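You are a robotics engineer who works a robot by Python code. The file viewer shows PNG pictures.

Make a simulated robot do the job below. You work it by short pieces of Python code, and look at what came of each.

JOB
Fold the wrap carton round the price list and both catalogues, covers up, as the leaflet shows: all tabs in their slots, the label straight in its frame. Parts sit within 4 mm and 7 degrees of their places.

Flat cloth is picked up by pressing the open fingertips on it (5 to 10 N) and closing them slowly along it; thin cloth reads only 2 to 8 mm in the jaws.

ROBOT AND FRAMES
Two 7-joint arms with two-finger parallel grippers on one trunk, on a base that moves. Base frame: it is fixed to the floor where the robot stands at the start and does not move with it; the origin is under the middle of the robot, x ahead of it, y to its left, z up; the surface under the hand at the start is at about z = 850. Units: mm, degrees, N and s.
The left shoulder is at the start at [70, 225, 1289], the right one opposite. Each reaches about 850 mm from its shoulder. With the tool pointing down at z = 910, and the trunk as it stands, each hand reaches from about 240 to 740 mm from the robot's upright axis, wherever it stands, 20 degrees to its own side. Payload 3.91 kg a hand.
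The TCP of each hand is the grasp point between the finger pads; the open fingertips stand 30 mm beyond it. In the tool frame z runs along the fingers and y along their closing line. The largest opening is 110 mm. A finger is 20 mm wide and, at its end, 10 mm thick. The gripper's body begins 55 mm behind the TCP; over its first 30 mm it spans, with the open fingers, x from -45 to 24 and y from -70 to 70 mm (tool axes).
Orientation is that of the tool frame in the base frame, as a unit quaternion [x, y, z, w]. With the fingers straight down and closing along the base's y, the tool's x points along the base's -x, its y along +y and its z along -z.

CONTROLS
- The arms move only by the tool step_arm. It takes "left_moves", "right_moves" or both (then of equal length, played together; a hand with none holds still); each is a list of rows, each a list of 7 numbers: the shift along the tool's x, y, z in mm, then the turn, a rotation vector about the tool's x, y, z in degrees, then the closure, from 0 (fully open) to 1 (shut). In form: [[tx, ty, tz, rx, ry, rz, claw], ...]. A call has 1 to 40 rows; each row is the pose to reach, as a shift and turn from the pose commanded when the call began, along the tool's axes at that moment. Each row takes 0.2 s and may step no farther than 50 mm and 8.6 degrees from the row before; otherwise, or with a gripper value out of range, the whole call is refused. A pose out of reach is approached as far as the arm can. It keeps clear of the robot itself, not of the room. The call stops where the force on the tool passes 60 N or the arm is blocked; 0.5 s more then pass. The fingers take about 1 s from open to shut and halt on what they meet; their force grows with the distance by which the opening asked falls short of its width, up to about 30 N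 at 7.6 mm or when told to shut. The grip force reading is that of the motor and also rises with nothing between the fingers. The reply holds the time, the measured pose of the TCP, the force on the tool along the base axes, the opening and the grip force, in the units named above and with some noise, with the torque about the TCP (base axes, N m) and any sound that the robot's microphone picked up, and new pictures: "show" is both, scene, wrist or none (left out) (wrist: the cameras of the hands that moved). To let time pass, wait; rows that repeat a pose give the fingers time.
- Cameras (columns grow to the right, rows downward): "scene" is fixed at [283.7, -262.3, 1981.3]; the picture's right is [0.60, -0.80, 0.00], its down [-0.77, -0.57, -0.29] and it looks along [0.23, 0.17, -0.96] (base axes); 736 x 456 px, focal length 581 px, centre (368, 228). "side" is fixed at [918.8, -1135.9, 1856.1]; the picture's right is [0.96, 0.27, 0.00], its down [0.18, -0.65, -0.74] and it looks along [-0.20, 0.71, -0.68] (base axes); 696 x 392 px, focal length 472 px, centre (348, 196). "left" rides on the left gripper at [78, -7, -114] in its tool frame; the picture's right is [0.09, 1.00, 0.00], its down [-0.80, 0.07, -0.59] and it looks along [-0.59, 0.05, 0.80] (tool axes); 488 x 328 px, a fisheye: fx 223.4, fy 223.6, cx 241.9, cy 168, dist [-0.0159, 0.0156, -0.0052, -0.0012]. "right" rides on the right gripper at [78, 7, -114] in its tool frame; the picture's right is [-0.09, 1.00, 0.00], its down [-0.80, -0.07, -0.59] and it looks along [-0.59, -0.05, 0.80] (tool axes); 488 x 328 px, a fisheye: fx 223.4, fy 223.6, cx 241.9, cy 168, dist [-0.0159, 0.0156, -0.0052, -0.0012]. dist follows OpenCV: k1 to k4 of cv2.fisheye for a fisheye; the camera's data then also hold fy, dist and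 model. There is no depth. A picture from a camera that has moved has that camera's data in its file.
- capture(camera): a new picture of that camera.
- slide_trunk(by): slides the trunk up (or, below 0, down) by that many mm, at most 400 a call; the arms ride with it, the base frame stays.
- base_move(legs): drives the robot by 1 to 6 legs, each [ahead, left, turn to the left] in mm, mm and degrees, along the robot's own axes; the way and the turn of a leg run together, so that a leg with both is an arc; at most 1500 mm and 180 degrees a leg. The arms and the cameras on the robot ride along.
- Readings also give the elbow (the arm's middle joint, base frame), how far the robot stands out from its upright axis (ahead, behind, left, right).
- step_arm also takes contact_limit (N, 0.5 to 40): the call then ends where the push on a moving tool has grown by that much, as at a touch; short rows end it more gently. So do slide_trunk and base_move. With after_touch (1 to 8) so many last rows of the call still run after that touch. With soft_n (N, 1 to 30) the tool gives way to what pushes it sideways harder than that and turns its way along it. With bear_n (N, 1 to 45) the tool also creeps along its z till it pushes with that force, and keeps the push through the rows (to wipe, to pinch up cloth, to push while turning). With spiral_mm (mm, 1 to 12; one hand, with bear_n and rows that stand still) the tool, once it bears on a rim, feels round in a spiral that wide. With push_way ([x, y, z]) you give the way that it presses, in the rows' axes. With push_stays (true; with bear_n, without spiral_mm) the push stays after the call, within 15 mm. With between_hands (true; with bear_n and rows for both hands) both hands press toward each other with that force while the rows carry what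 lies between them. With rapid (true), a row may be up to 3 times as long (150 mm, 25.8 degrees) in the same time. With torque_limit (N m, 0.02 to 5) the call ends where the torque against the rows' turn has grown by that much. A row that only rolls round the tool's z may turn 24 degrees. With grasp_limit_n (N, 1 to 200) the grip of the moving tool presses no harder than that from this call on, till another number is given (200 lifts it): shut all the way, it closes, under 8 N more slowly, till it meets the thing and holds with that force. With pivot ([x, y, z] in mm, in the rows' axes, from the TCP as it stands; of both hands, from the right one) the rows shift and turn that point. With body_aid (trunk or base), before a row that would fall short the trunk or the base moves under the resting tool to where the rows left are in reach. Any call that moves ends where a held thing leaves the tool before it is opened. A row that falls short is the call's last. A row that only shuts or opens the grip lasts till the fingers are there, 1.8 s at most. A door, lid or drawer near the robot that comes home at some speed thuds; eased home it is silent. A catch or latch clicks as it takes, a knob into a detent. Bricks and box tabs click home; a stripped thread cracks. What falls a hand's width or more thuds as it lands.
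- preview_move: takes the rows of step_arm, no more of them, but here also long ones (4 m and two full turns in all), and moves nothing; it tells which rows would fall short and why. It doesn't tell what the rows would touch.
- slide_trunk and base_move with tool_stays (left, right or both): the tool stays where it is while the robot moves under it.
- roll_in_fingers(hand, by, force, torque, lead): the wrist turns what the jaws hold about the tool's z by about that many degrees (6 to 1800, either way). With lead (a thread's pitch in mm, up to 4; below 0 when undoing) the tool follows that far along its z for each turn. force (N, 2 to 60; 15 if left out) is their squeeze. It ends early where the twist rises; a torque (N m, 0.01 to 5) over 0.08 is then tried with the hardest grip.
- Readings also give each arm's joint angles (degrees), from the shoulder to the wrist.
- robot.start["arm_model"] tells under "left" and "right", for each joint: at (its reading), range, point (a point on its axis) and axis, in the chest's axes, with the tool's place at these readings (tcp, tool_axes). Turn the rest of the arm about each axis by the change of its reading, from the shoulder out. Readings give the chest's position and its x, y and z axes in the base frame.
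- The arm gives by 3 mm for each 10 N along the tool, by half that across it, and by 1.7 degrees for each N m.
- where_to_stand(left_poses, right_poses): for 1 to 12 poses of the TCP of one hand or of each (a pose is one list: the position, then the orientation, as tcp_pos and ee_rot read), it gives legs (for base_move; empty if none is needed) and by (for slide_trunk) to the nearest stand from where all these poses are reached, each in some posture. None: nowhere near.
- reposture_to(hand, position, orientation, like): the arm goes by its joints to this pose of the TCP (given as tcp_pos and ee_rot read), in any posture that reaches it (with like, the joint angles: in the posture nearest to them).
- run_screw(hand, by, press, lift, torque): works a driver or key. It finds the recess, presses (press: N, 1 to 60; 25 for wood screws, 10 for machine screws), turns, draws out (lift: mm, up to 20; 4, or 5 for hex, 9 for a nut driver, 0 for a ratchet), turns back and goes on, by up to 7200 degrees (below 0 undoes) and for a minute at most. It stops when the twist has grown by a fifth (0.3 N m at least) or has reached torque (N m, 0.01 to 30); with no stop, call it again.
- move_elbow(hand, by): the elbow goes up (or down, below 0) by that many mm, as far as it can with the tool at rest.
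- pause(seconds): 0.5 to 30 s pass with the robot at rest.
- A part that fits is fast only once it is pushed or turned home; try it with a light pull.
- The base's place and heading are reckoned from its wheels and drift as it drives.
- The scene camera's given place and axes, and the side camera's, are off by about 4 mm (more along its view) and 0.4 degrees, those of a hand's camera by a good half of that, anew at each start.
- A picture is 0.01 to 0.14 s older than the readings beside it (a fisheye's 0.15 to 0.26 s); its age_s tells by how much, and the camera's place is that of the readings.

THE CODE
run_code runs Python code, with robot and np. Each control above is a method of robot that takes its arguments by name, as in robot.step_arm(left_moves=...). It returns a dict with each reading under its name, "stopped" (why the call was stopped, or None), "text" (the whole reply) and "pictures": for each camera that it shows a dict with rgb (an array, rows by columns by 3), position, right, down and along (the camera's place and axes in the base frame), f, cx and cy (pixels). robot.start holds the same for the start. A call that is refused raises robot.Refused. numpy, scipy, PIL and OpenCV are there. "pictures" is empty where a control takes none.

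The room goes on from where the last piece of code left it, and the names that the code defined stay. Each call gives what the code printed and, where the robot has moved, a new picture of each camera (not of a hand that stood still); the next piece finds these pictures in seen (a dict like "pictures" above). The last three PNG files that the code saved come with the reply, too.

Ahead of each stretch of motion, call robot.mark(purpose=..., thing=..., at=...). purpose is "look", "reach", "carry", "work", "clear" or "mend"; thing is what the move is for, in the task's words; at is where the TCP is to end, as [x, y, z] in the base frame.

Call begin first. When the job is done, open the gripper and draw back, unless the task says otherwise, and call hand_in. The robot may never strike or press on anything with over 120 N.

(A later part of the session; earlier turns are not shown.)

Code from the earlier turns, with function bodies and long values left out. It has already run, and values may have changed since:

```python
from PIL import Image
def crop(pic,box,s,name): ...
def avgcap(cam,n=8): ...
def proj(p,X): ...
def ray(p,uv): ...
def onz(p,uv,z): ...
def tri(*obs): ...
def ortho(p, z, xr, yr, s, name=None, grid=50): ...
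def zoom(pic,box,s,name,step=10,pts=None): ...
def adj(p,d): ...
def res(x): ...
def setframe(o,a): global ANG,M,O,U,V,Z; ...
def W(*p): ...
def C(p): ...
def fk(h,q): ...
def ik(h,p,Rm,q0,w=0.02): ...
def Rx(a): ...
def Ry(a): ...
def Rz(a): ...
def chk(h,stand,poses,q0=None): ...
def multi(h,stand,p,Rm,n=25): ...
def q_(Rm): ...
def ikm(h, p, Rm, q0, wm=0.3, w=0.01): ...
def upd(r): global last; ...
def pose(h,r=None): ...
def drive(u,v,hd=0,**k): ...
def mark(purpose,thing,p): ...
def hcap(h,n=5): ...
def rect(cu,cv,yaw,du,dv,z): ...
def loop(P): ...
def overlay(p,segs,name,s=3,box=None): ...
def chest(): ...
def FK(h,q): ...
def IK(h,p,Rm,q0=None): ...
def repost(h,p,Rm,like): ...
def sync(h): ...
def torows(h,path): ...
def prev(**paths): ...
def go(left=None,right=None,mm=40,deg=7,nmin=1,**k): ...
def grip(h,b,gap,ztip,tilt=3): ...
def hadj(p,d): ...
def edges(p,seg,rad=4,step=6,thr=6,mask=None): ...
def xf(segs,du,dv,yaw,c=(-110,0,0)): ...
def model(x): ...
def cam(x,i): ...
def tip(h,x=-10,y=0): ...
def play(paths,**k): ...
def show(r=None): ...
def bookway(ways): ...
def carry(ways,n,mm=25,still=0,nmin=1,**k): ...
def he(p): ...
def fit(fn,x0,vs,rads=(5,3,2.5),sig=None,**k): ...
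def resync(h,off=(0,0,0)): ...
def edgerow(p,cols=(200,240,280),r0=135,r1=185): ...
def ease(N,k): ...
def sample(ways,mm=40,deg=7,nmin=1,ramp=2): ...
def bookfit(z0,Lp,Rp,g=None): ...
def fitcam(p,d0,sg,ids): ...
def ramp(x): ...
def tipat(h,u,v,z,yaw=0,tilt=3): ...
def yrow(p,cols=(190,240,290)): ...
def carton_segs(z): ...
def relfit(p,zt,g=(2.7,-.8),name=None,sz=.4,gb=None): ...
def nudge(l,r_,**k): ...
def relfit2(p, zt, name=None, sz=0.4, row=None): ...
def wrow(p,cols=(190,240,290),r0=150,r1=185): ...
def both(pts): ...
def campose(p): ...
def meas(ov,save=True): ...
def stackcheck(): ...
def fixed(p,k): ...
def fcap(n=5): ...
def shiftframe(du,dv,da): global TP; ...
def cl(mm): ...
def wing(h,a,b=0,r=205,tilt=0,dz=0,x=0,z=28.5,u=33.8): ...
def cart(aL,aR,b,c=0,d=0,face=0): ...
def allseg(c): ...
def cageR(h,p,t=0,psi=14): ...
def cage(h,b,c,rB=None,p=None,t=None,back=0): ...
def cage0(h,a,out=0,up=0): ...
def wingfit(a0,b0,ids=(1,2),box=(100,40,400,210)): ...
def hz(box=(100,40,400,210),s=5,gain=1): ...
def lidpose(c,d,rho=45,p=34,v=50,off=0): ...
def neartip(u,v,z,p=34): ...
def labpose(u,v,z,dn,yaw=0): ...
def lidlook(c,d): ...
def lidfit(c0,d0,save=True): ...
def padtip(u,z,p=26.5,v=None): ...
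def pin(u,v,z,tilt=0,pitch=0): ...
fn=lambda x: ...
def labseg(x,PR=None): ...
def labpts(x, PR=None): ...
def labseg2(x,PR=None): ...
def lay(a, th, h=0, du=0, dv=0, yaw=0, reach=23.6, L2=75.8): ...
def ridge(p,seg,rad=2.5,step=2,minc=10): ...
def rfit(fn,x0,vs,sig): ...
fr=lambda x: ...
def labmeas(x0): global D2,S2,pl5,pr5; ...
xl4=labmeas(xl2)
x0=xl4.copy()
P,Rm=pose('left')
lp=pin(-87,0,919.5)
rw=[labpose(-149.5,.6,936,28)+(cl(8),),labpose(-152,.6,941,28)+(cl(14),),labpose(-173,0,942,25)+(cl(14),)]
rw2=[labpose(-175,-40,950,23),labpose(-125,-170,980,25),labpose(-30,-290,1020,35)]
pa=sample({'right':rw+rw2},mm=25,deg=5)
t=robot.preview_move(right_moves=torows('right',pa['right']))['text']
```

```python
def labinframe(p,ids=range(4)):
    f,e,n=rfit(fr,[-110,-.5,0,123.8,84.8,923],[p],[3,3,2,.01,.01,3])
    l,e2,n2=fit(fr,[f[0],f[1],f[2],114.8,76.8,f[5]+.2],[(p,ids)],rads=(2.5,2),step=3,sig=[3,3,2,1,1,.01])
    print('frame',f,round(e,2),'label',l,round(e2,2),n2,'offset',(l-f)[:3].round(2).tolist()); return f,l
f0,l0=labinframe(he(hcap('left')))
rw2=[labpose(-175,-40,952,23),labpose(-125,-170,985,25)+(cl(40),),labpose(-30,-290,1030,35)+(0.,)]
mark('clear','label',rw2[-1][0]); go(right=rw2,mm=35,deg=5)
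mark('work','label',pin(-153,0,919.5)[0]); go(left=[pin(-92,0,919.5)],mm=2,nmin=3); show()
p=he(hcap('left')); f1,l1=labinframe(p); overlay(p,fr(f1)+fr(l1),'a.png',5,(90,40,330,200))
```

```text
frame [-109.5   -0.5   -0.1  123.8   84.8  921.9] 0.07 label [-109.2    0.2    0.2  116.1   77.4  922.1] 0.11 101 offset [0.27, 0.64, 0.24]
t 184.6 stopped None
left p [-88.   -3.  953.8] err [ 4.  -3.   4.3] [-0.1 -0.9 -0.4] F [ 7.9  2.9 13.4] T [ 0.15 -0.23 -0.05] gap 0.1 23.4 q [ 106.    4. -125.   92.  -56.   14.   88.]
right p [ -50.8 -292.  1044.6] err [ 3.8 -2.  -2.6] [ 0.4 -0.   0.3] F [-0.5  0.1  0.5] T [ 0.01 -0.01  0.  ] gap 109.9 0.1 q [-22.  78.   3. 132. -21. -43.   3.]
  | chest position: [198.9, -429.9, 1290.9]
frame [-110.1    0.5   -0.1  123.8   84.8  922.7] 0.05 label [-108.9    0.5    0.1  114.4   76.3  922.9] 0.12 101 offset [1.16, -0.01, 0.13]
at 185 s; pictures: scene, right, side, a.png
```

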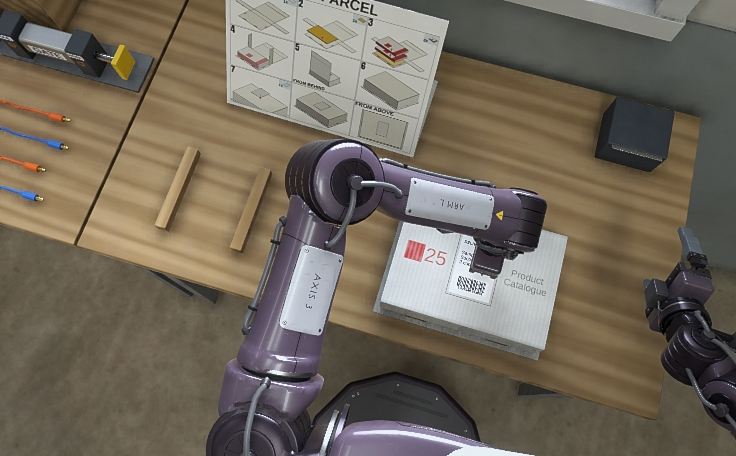

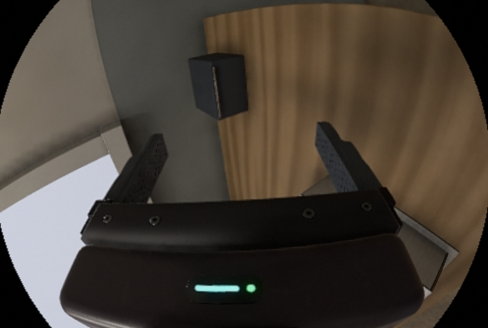

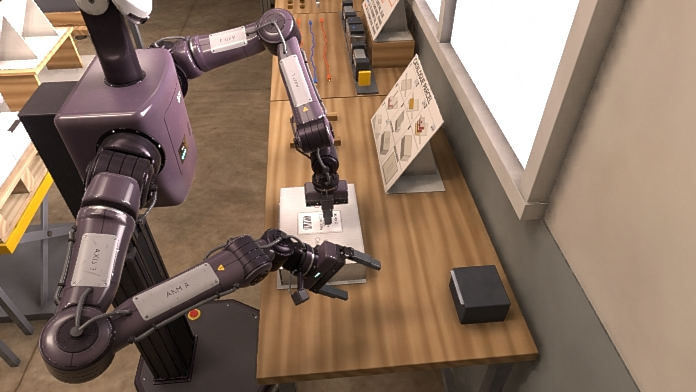

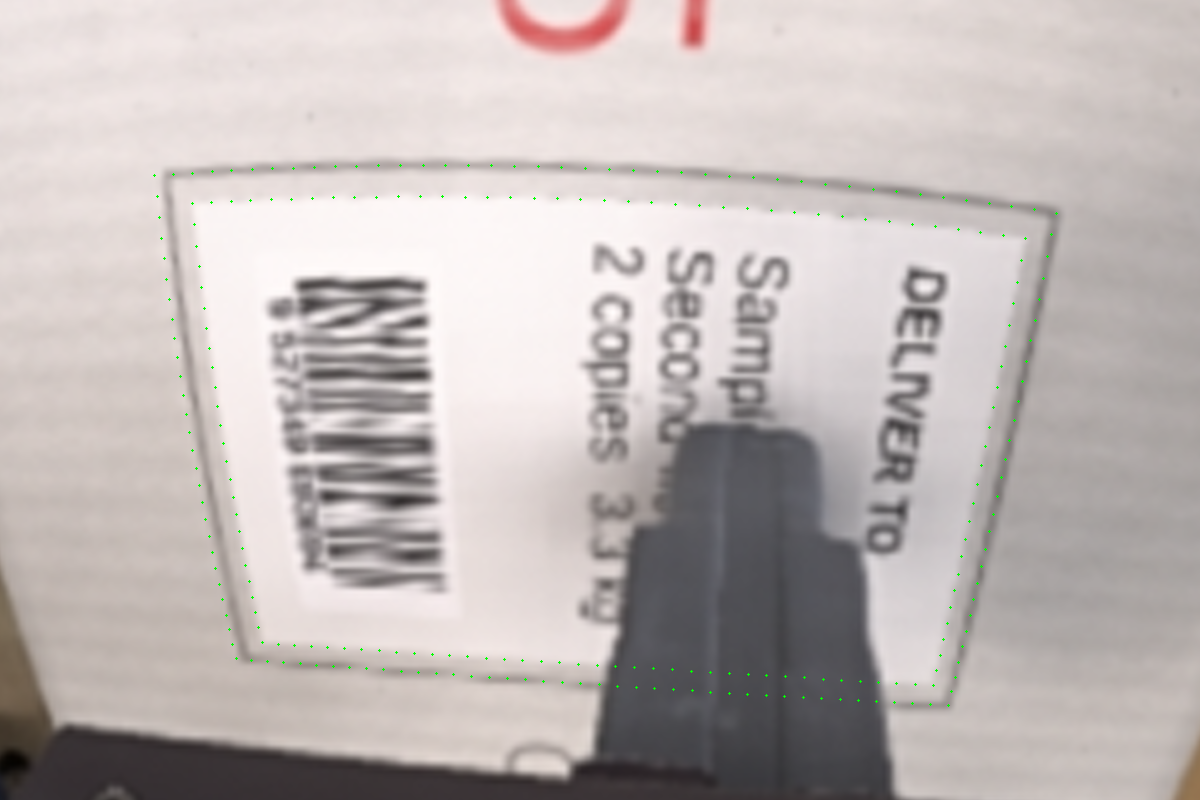

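```python
mark('work','label',pin(-149,1,923.5)[0])
go(left=[pin(-92,0,924),pin(-100,0,931),pin(-149,1,930)],mm=12,nmin=5); show()
def labinframe(p,ids=range(4)):
    f,e,n=rfit(fr,[-109.5,0,0,122.8,84.8,922.5],[p],[3,3,2,1,1,1])
    l,e2,n2=fit(fr,[f[0],f[1],f[2],114.8,76.8,f[5]+.2],[(p,ids)],rads=(2.5,2),step=3,sig=[3,3,2,1,1,.01])
    print('frame',f,round(e,2),n,'label',l,round(e2,2),n2,'offset',(l-f)[:3].round(2).tolist()); return f,l
p=he(hcap('left')); f1,l1=labinframe(p); overlay(p,fr(f1)+fr(l1),'a.png',5,(170,40,410,200))
```

```text
t 187.2 stopped None
left p [-149.7   -1.5  958.8] err [-0.7 -2.5 -1.2] [-0.1 -0.1 -0.3] F [0.4 0.8 0.5] T [ 0.01 -0.    0.01] gap 0.1 23.4 q [ 108.    6. -122.  105.  -57.   10.   96.]
right p [ -50.9 -292.3 1044.6] err [ 3.7 -2.3 -2.6] [ 0.4 -0.   0.3] F [-0.9  0.  -0.2] T [ 0.01 -0.01  0.04] gap 109.9 0.0 q [-22.  78.   3. 133. -21. -43.   3.]
  | chest position: [199.4, -431.8, 1290.6]
frame [-110.3    0.5   -0.   122.8   84.8  922.5] 0.06 [(0, 36), (3, 36)] label [-109.4    1.2    0.3  116.4   77.4  922.7] 0.13 94 offset [0.94, 0.65, 0.27]
at 187 s; pictures: scene, left, side, a.png
```

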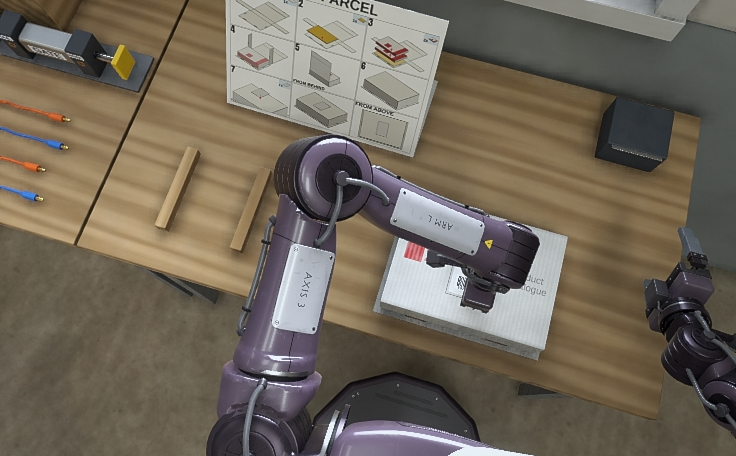

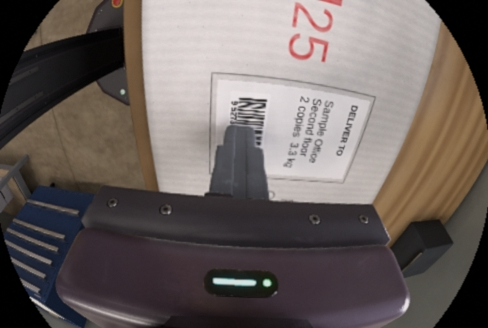

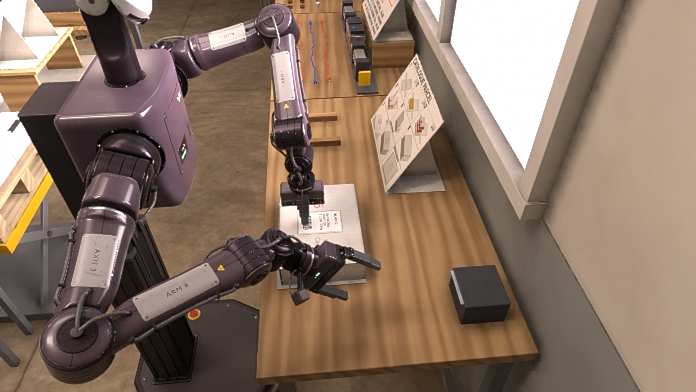

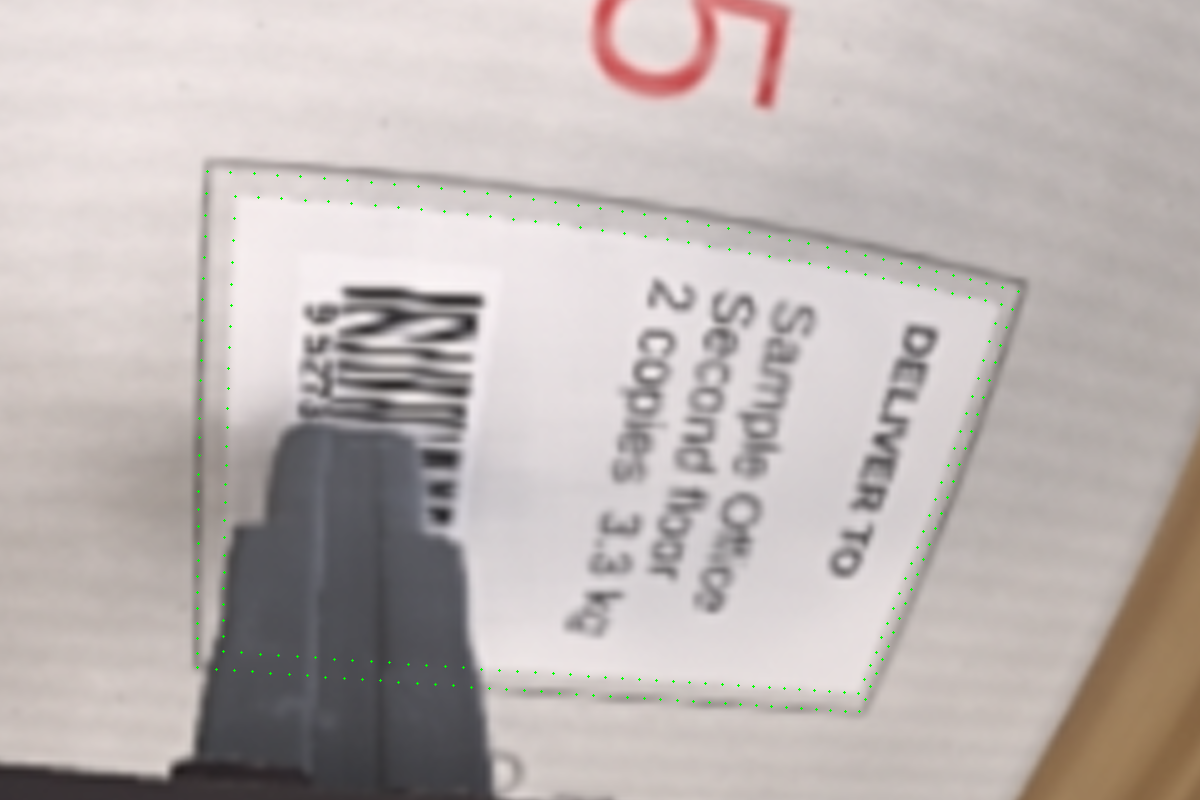

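```python
mark('work','label',pin(-149,1,923.5)[0])
go(left=[pin(-149,1,918.5)],mm=4,nmin=4); show()
end=pin(-110,260,1050)
mark('clear','label',end[0])
go(left=[pin(-149,2,945),pin(-135,90,1015)+(cl(50),),end+(0.,)],mm=38,deg=6); show()
S2,D2=fcap(8)
f,e,n=rfit(fr,[-109.9,-.5,0,123,84.8,924],[S2,D2],[3,3,2,1,1,.5]); print('frame',f,e,n)
l,e,n=fit(fr,[f[0],f[1],f[2],114.8,76.8,f[5]],[(S2,range(4)),(D2,range(4))],rads=(1,1),step=3,sig=[3,3,2,1,1,.01]); print('label',l,e,n)
zoom(S2,(360,180,580,370),6,'a.png',step=0); zoom(D2,(250,160,400,300),8,'b.png',step=0); zoom(hcap('left'),(110,60,380,210),5,'c.png',step=0)
```

```text
t 188.4 stopped None
left p [-150.2   -1.4  953.4] err [-1.2 -2.4  4.9] [-0.1 -0.5 -0.3] F [-1.   1.4 17.8] T [ 0.13  0.05 -0.06] gap 0.1 23.2 q [ 107.    6. -122.  104.  -57.    9.   95.]
right p [ -52.7 -290.5 1044.3] err [ 1.9 -0.5 -2.9] [ 0.4 -0.   0.3] F [-0.2 -0.7 -1.1] T [-0.03  0.04  0.  ] gap 109.9 0.0 q [-22.  78.   3. 132. -21. -43.   3.]
  | chest position: [197.0, -432.4, 1293.0]
t 191.1 stopped None
left p [-110.4  257.4 1077.5] err [-0.4 -2.6 -2.5] [-0.3 -0.2 -0.1] F [-0.5 -0.   0.4] T [-0.01 -0.04  0.03] gap 109.8 0.0 q [ 131.   51. -131.  116.  -72.   18.   58.]
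right p [ -51.1 -291.3 1045.8] err [ 3.4 -1.3 -1.4] [ 0.4 -0.   0.3] F [-0.1 -0.5  0.5] T [-0.02  0.01 -0.02] gap 109.9 0.2 q [-22.  78.   3. 132. -21. -43.   2.]
  | chest position: [198.4, -429.7, 1293.5]
frame [-110.7   -0.3   -0.   122.5   84.8  924.4] 0.06411794885892849 [(2, 8), (3, 1), (1, 1), (2, 6), (3, 3)]
label [-110.6   -0.1    0.1  114.8   76.6  924.4] 0.03382366354900469 71
at 191 s; pictures: scene, left, side, a.png, b.png, c.png
```

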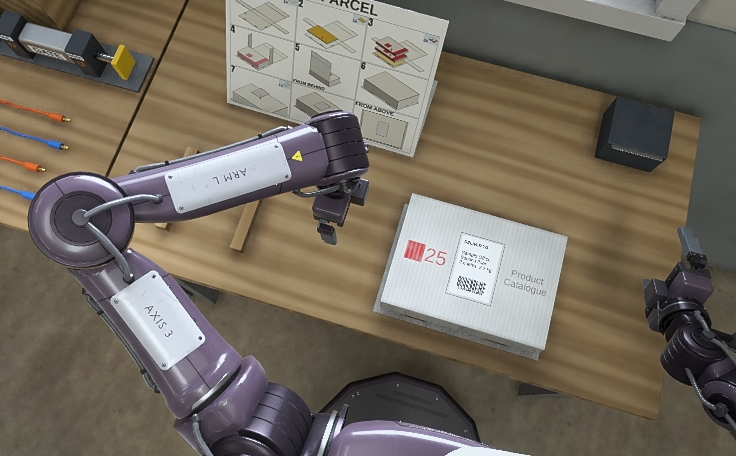

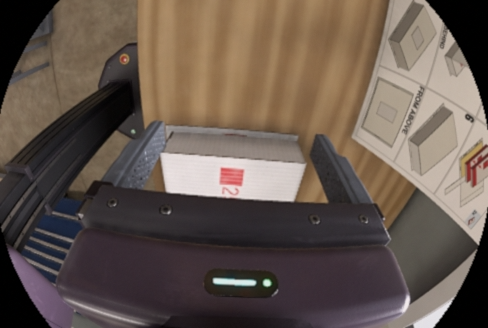

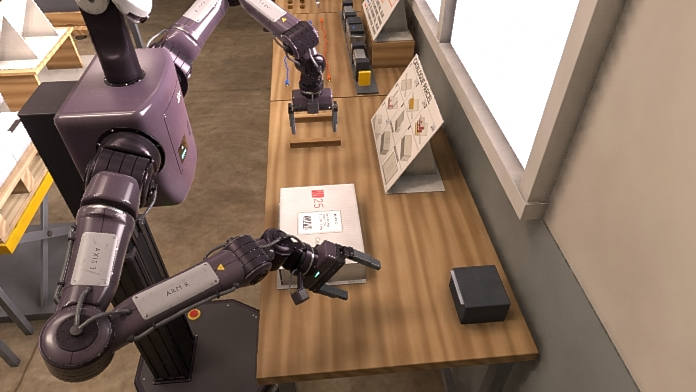

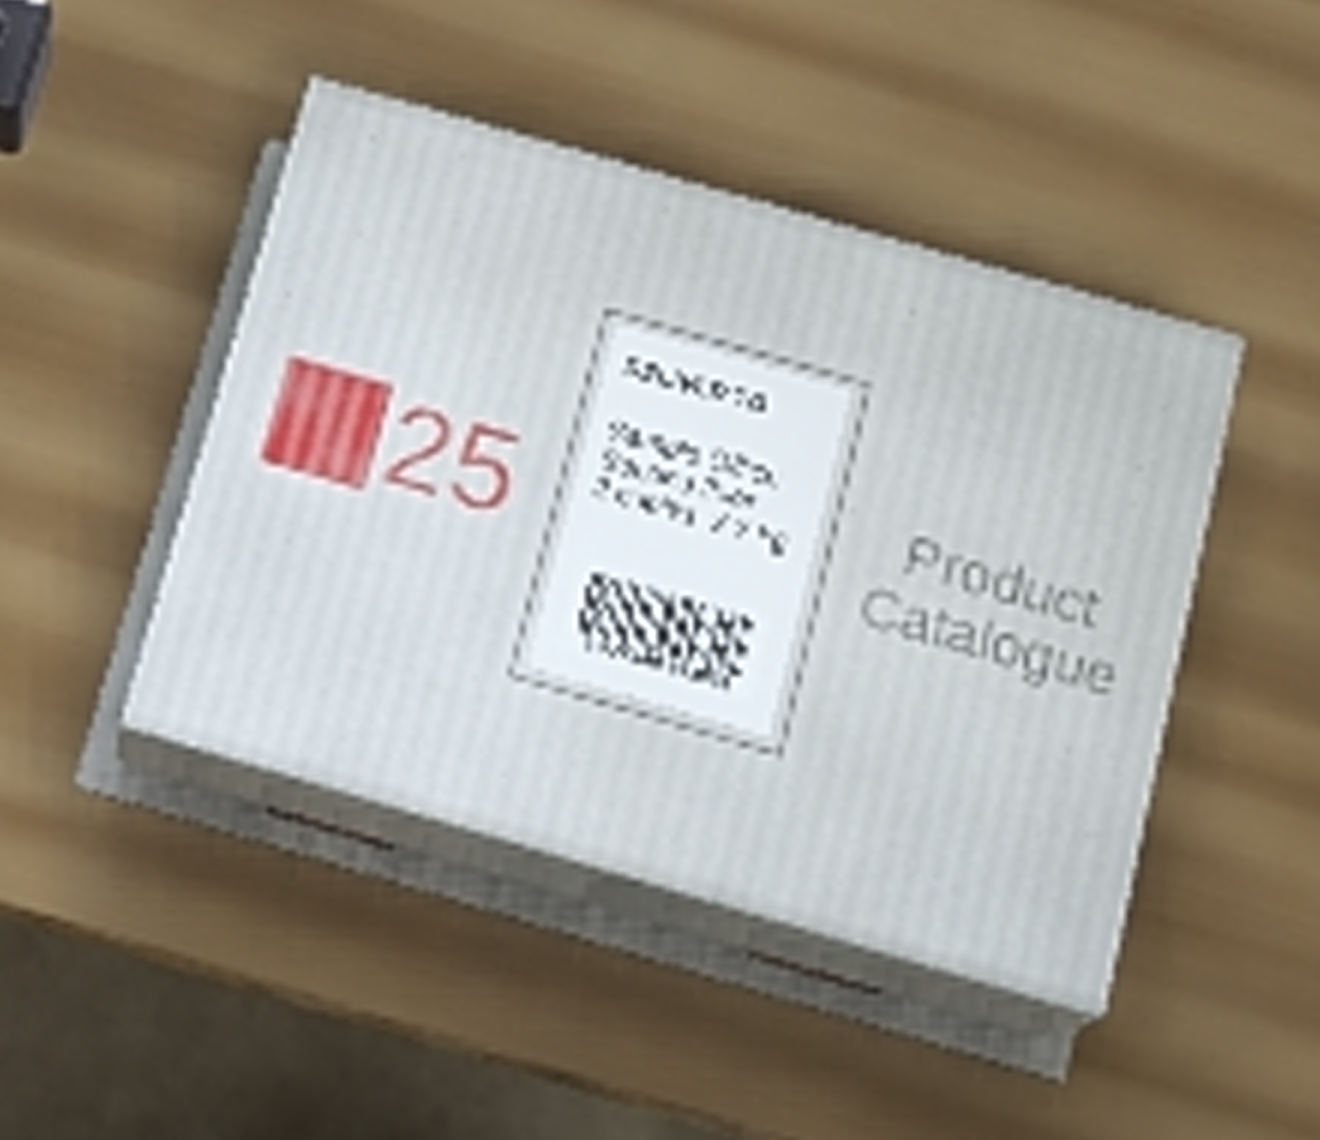

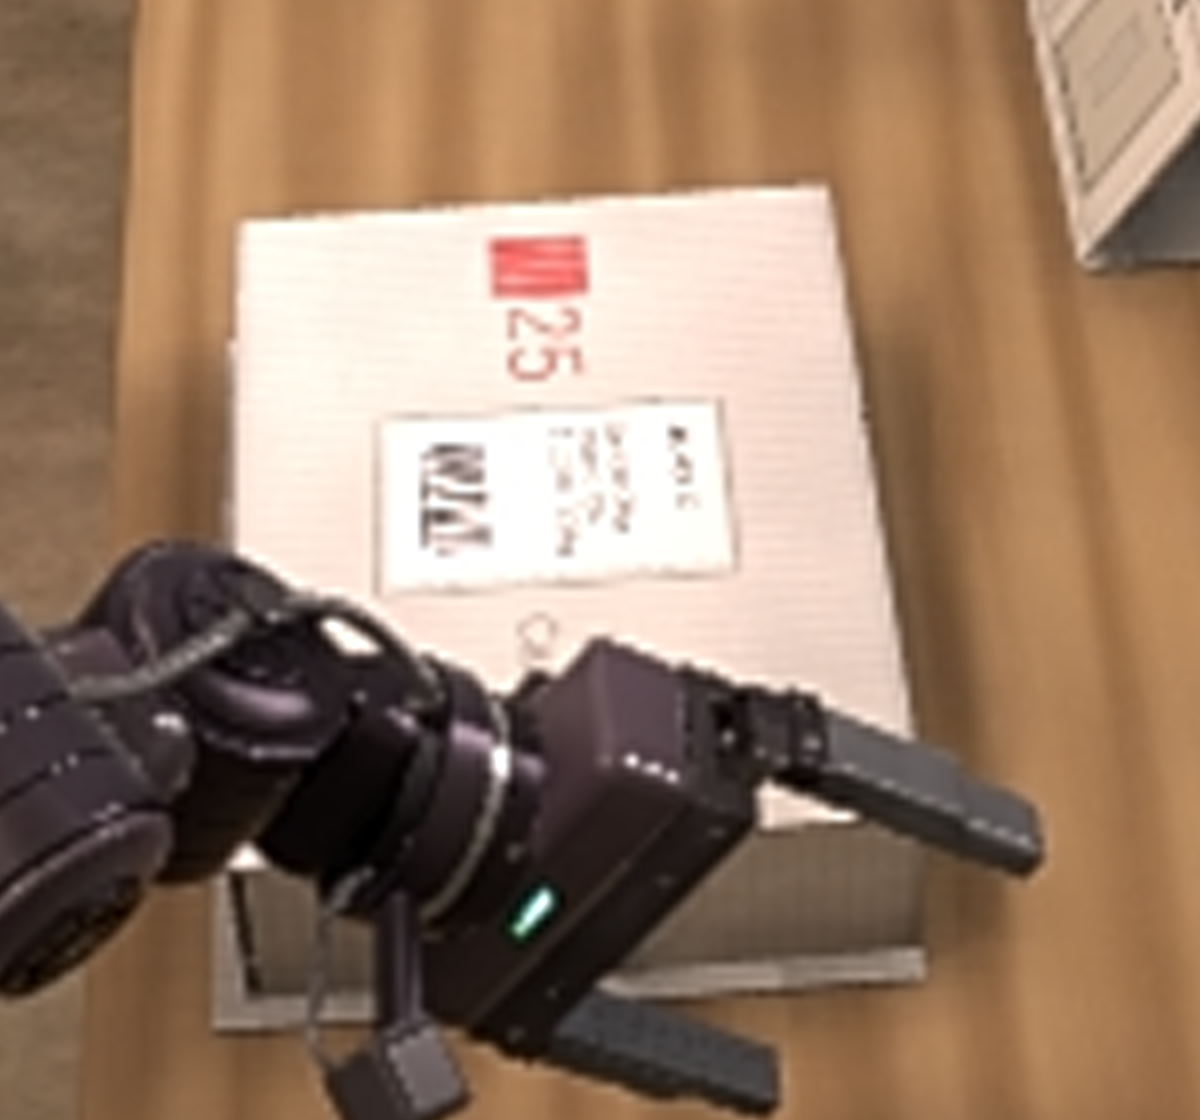

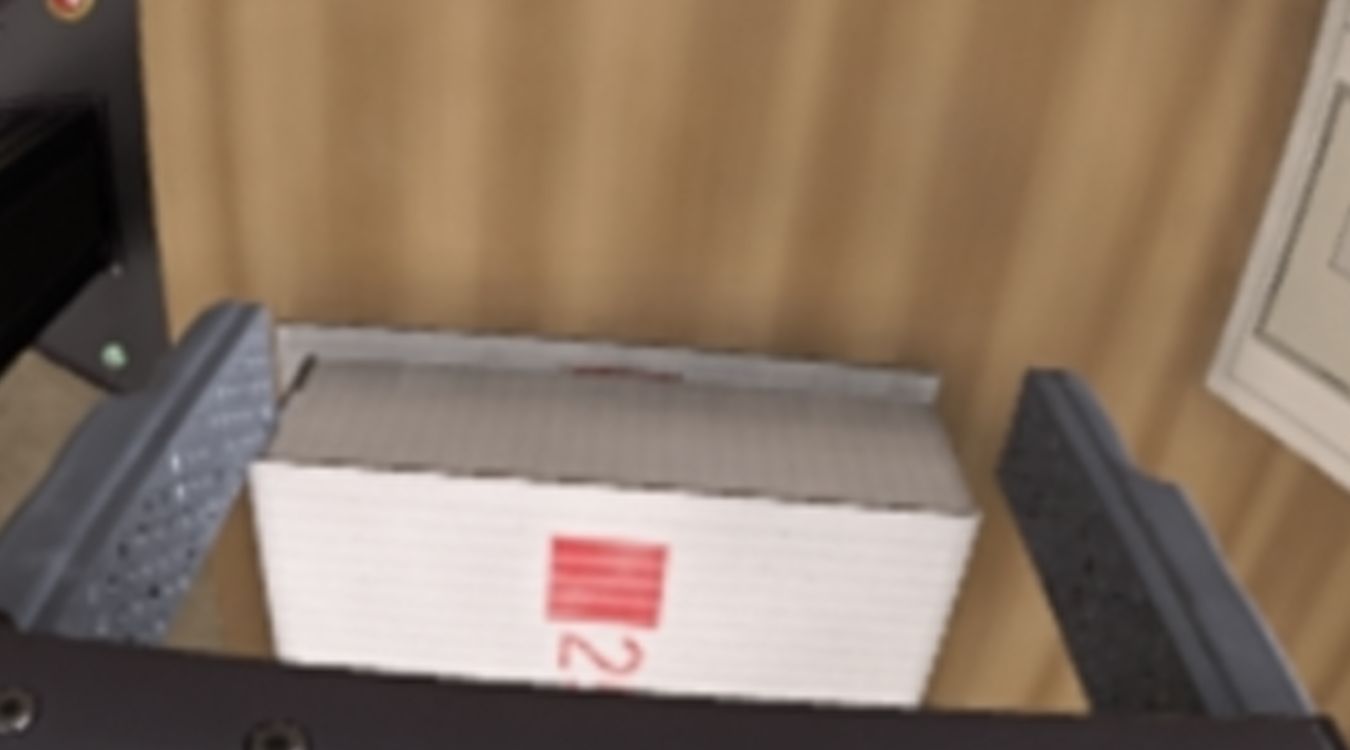

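```python
a=robot.start['pictures']['scene']['rgb']; b=S2['rgb']
Image.fromarray(np.vstack([a,np.asarray(b,np.uint8)])).resize((1104,1368)).save('a.png')
Image.fromarray(((a.astype(float)+b)/2).astype(np.uint8)).resize((1472,912)).save('b.png')
```

```text
at 191 s; pictures: a.png, b.png
```

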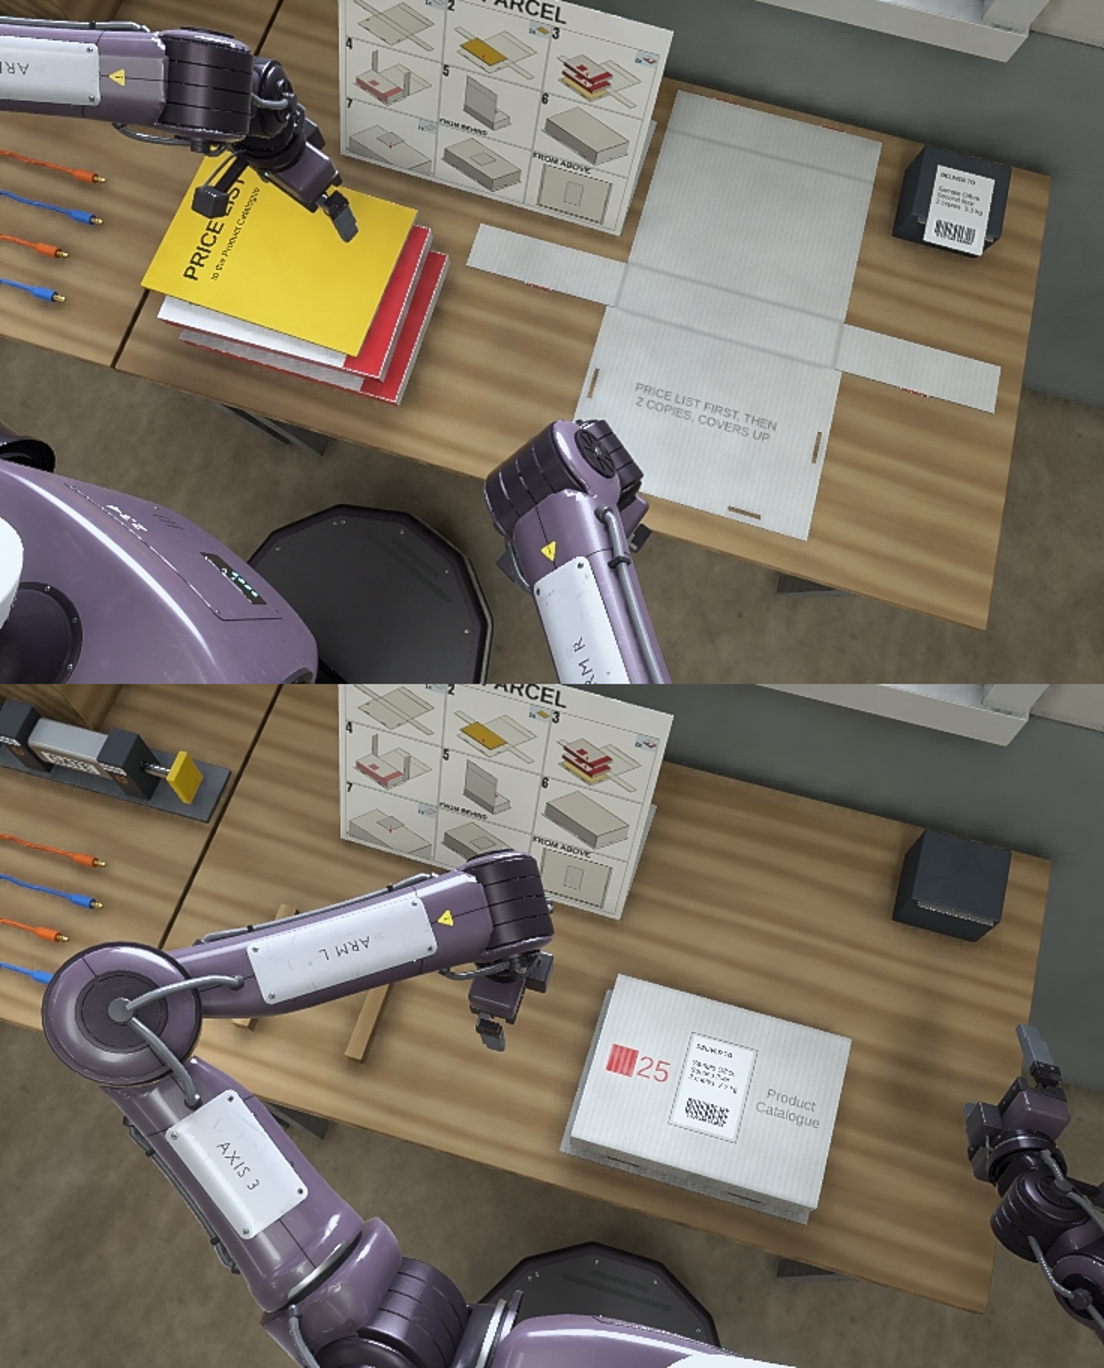

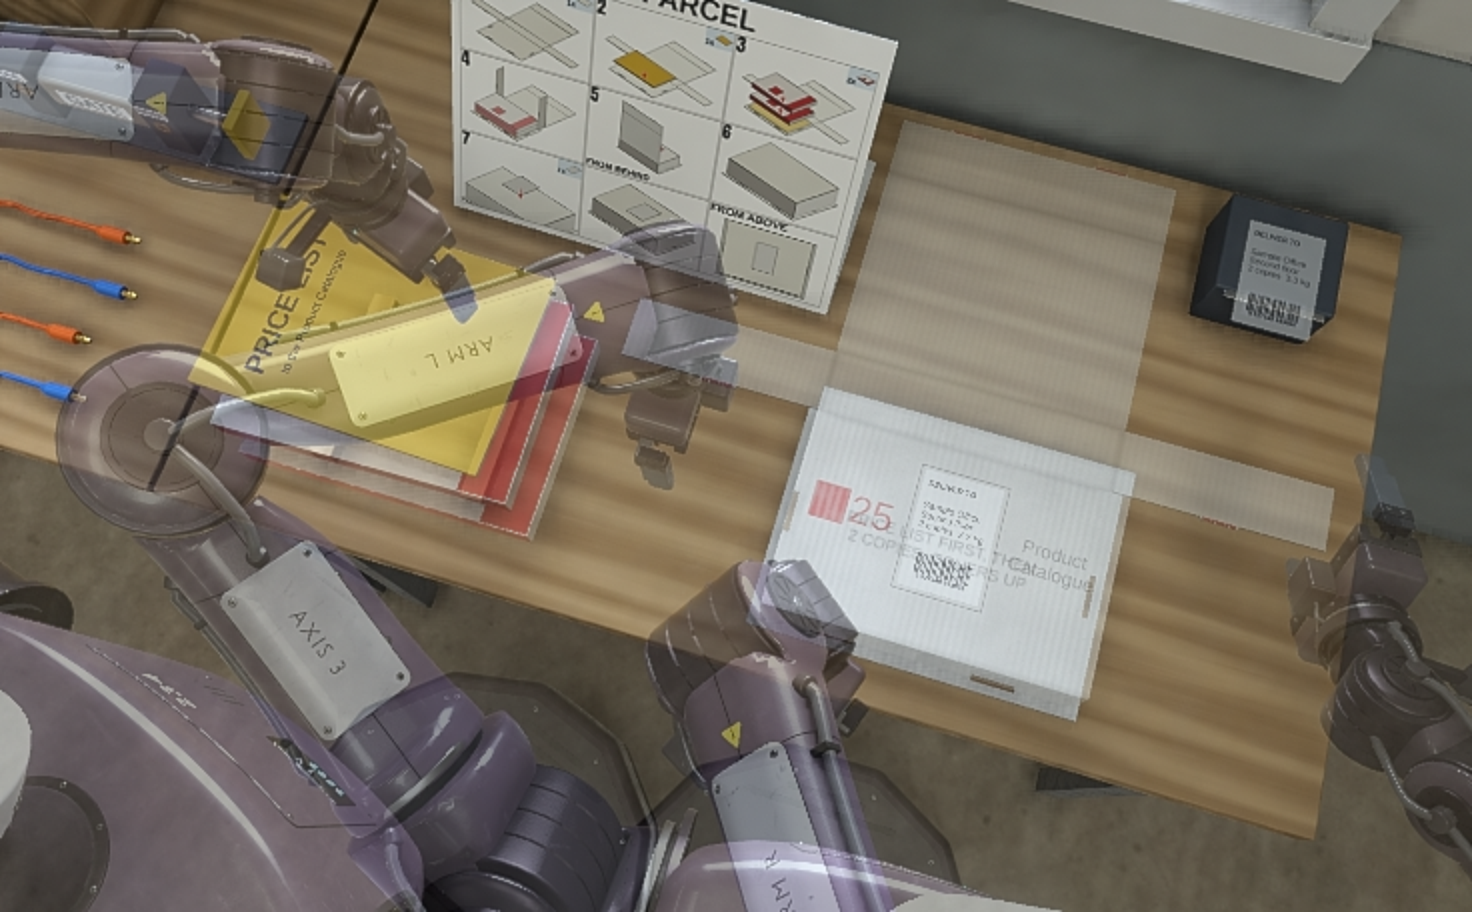

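Request:
hand_in()

```text
Handed in.
```

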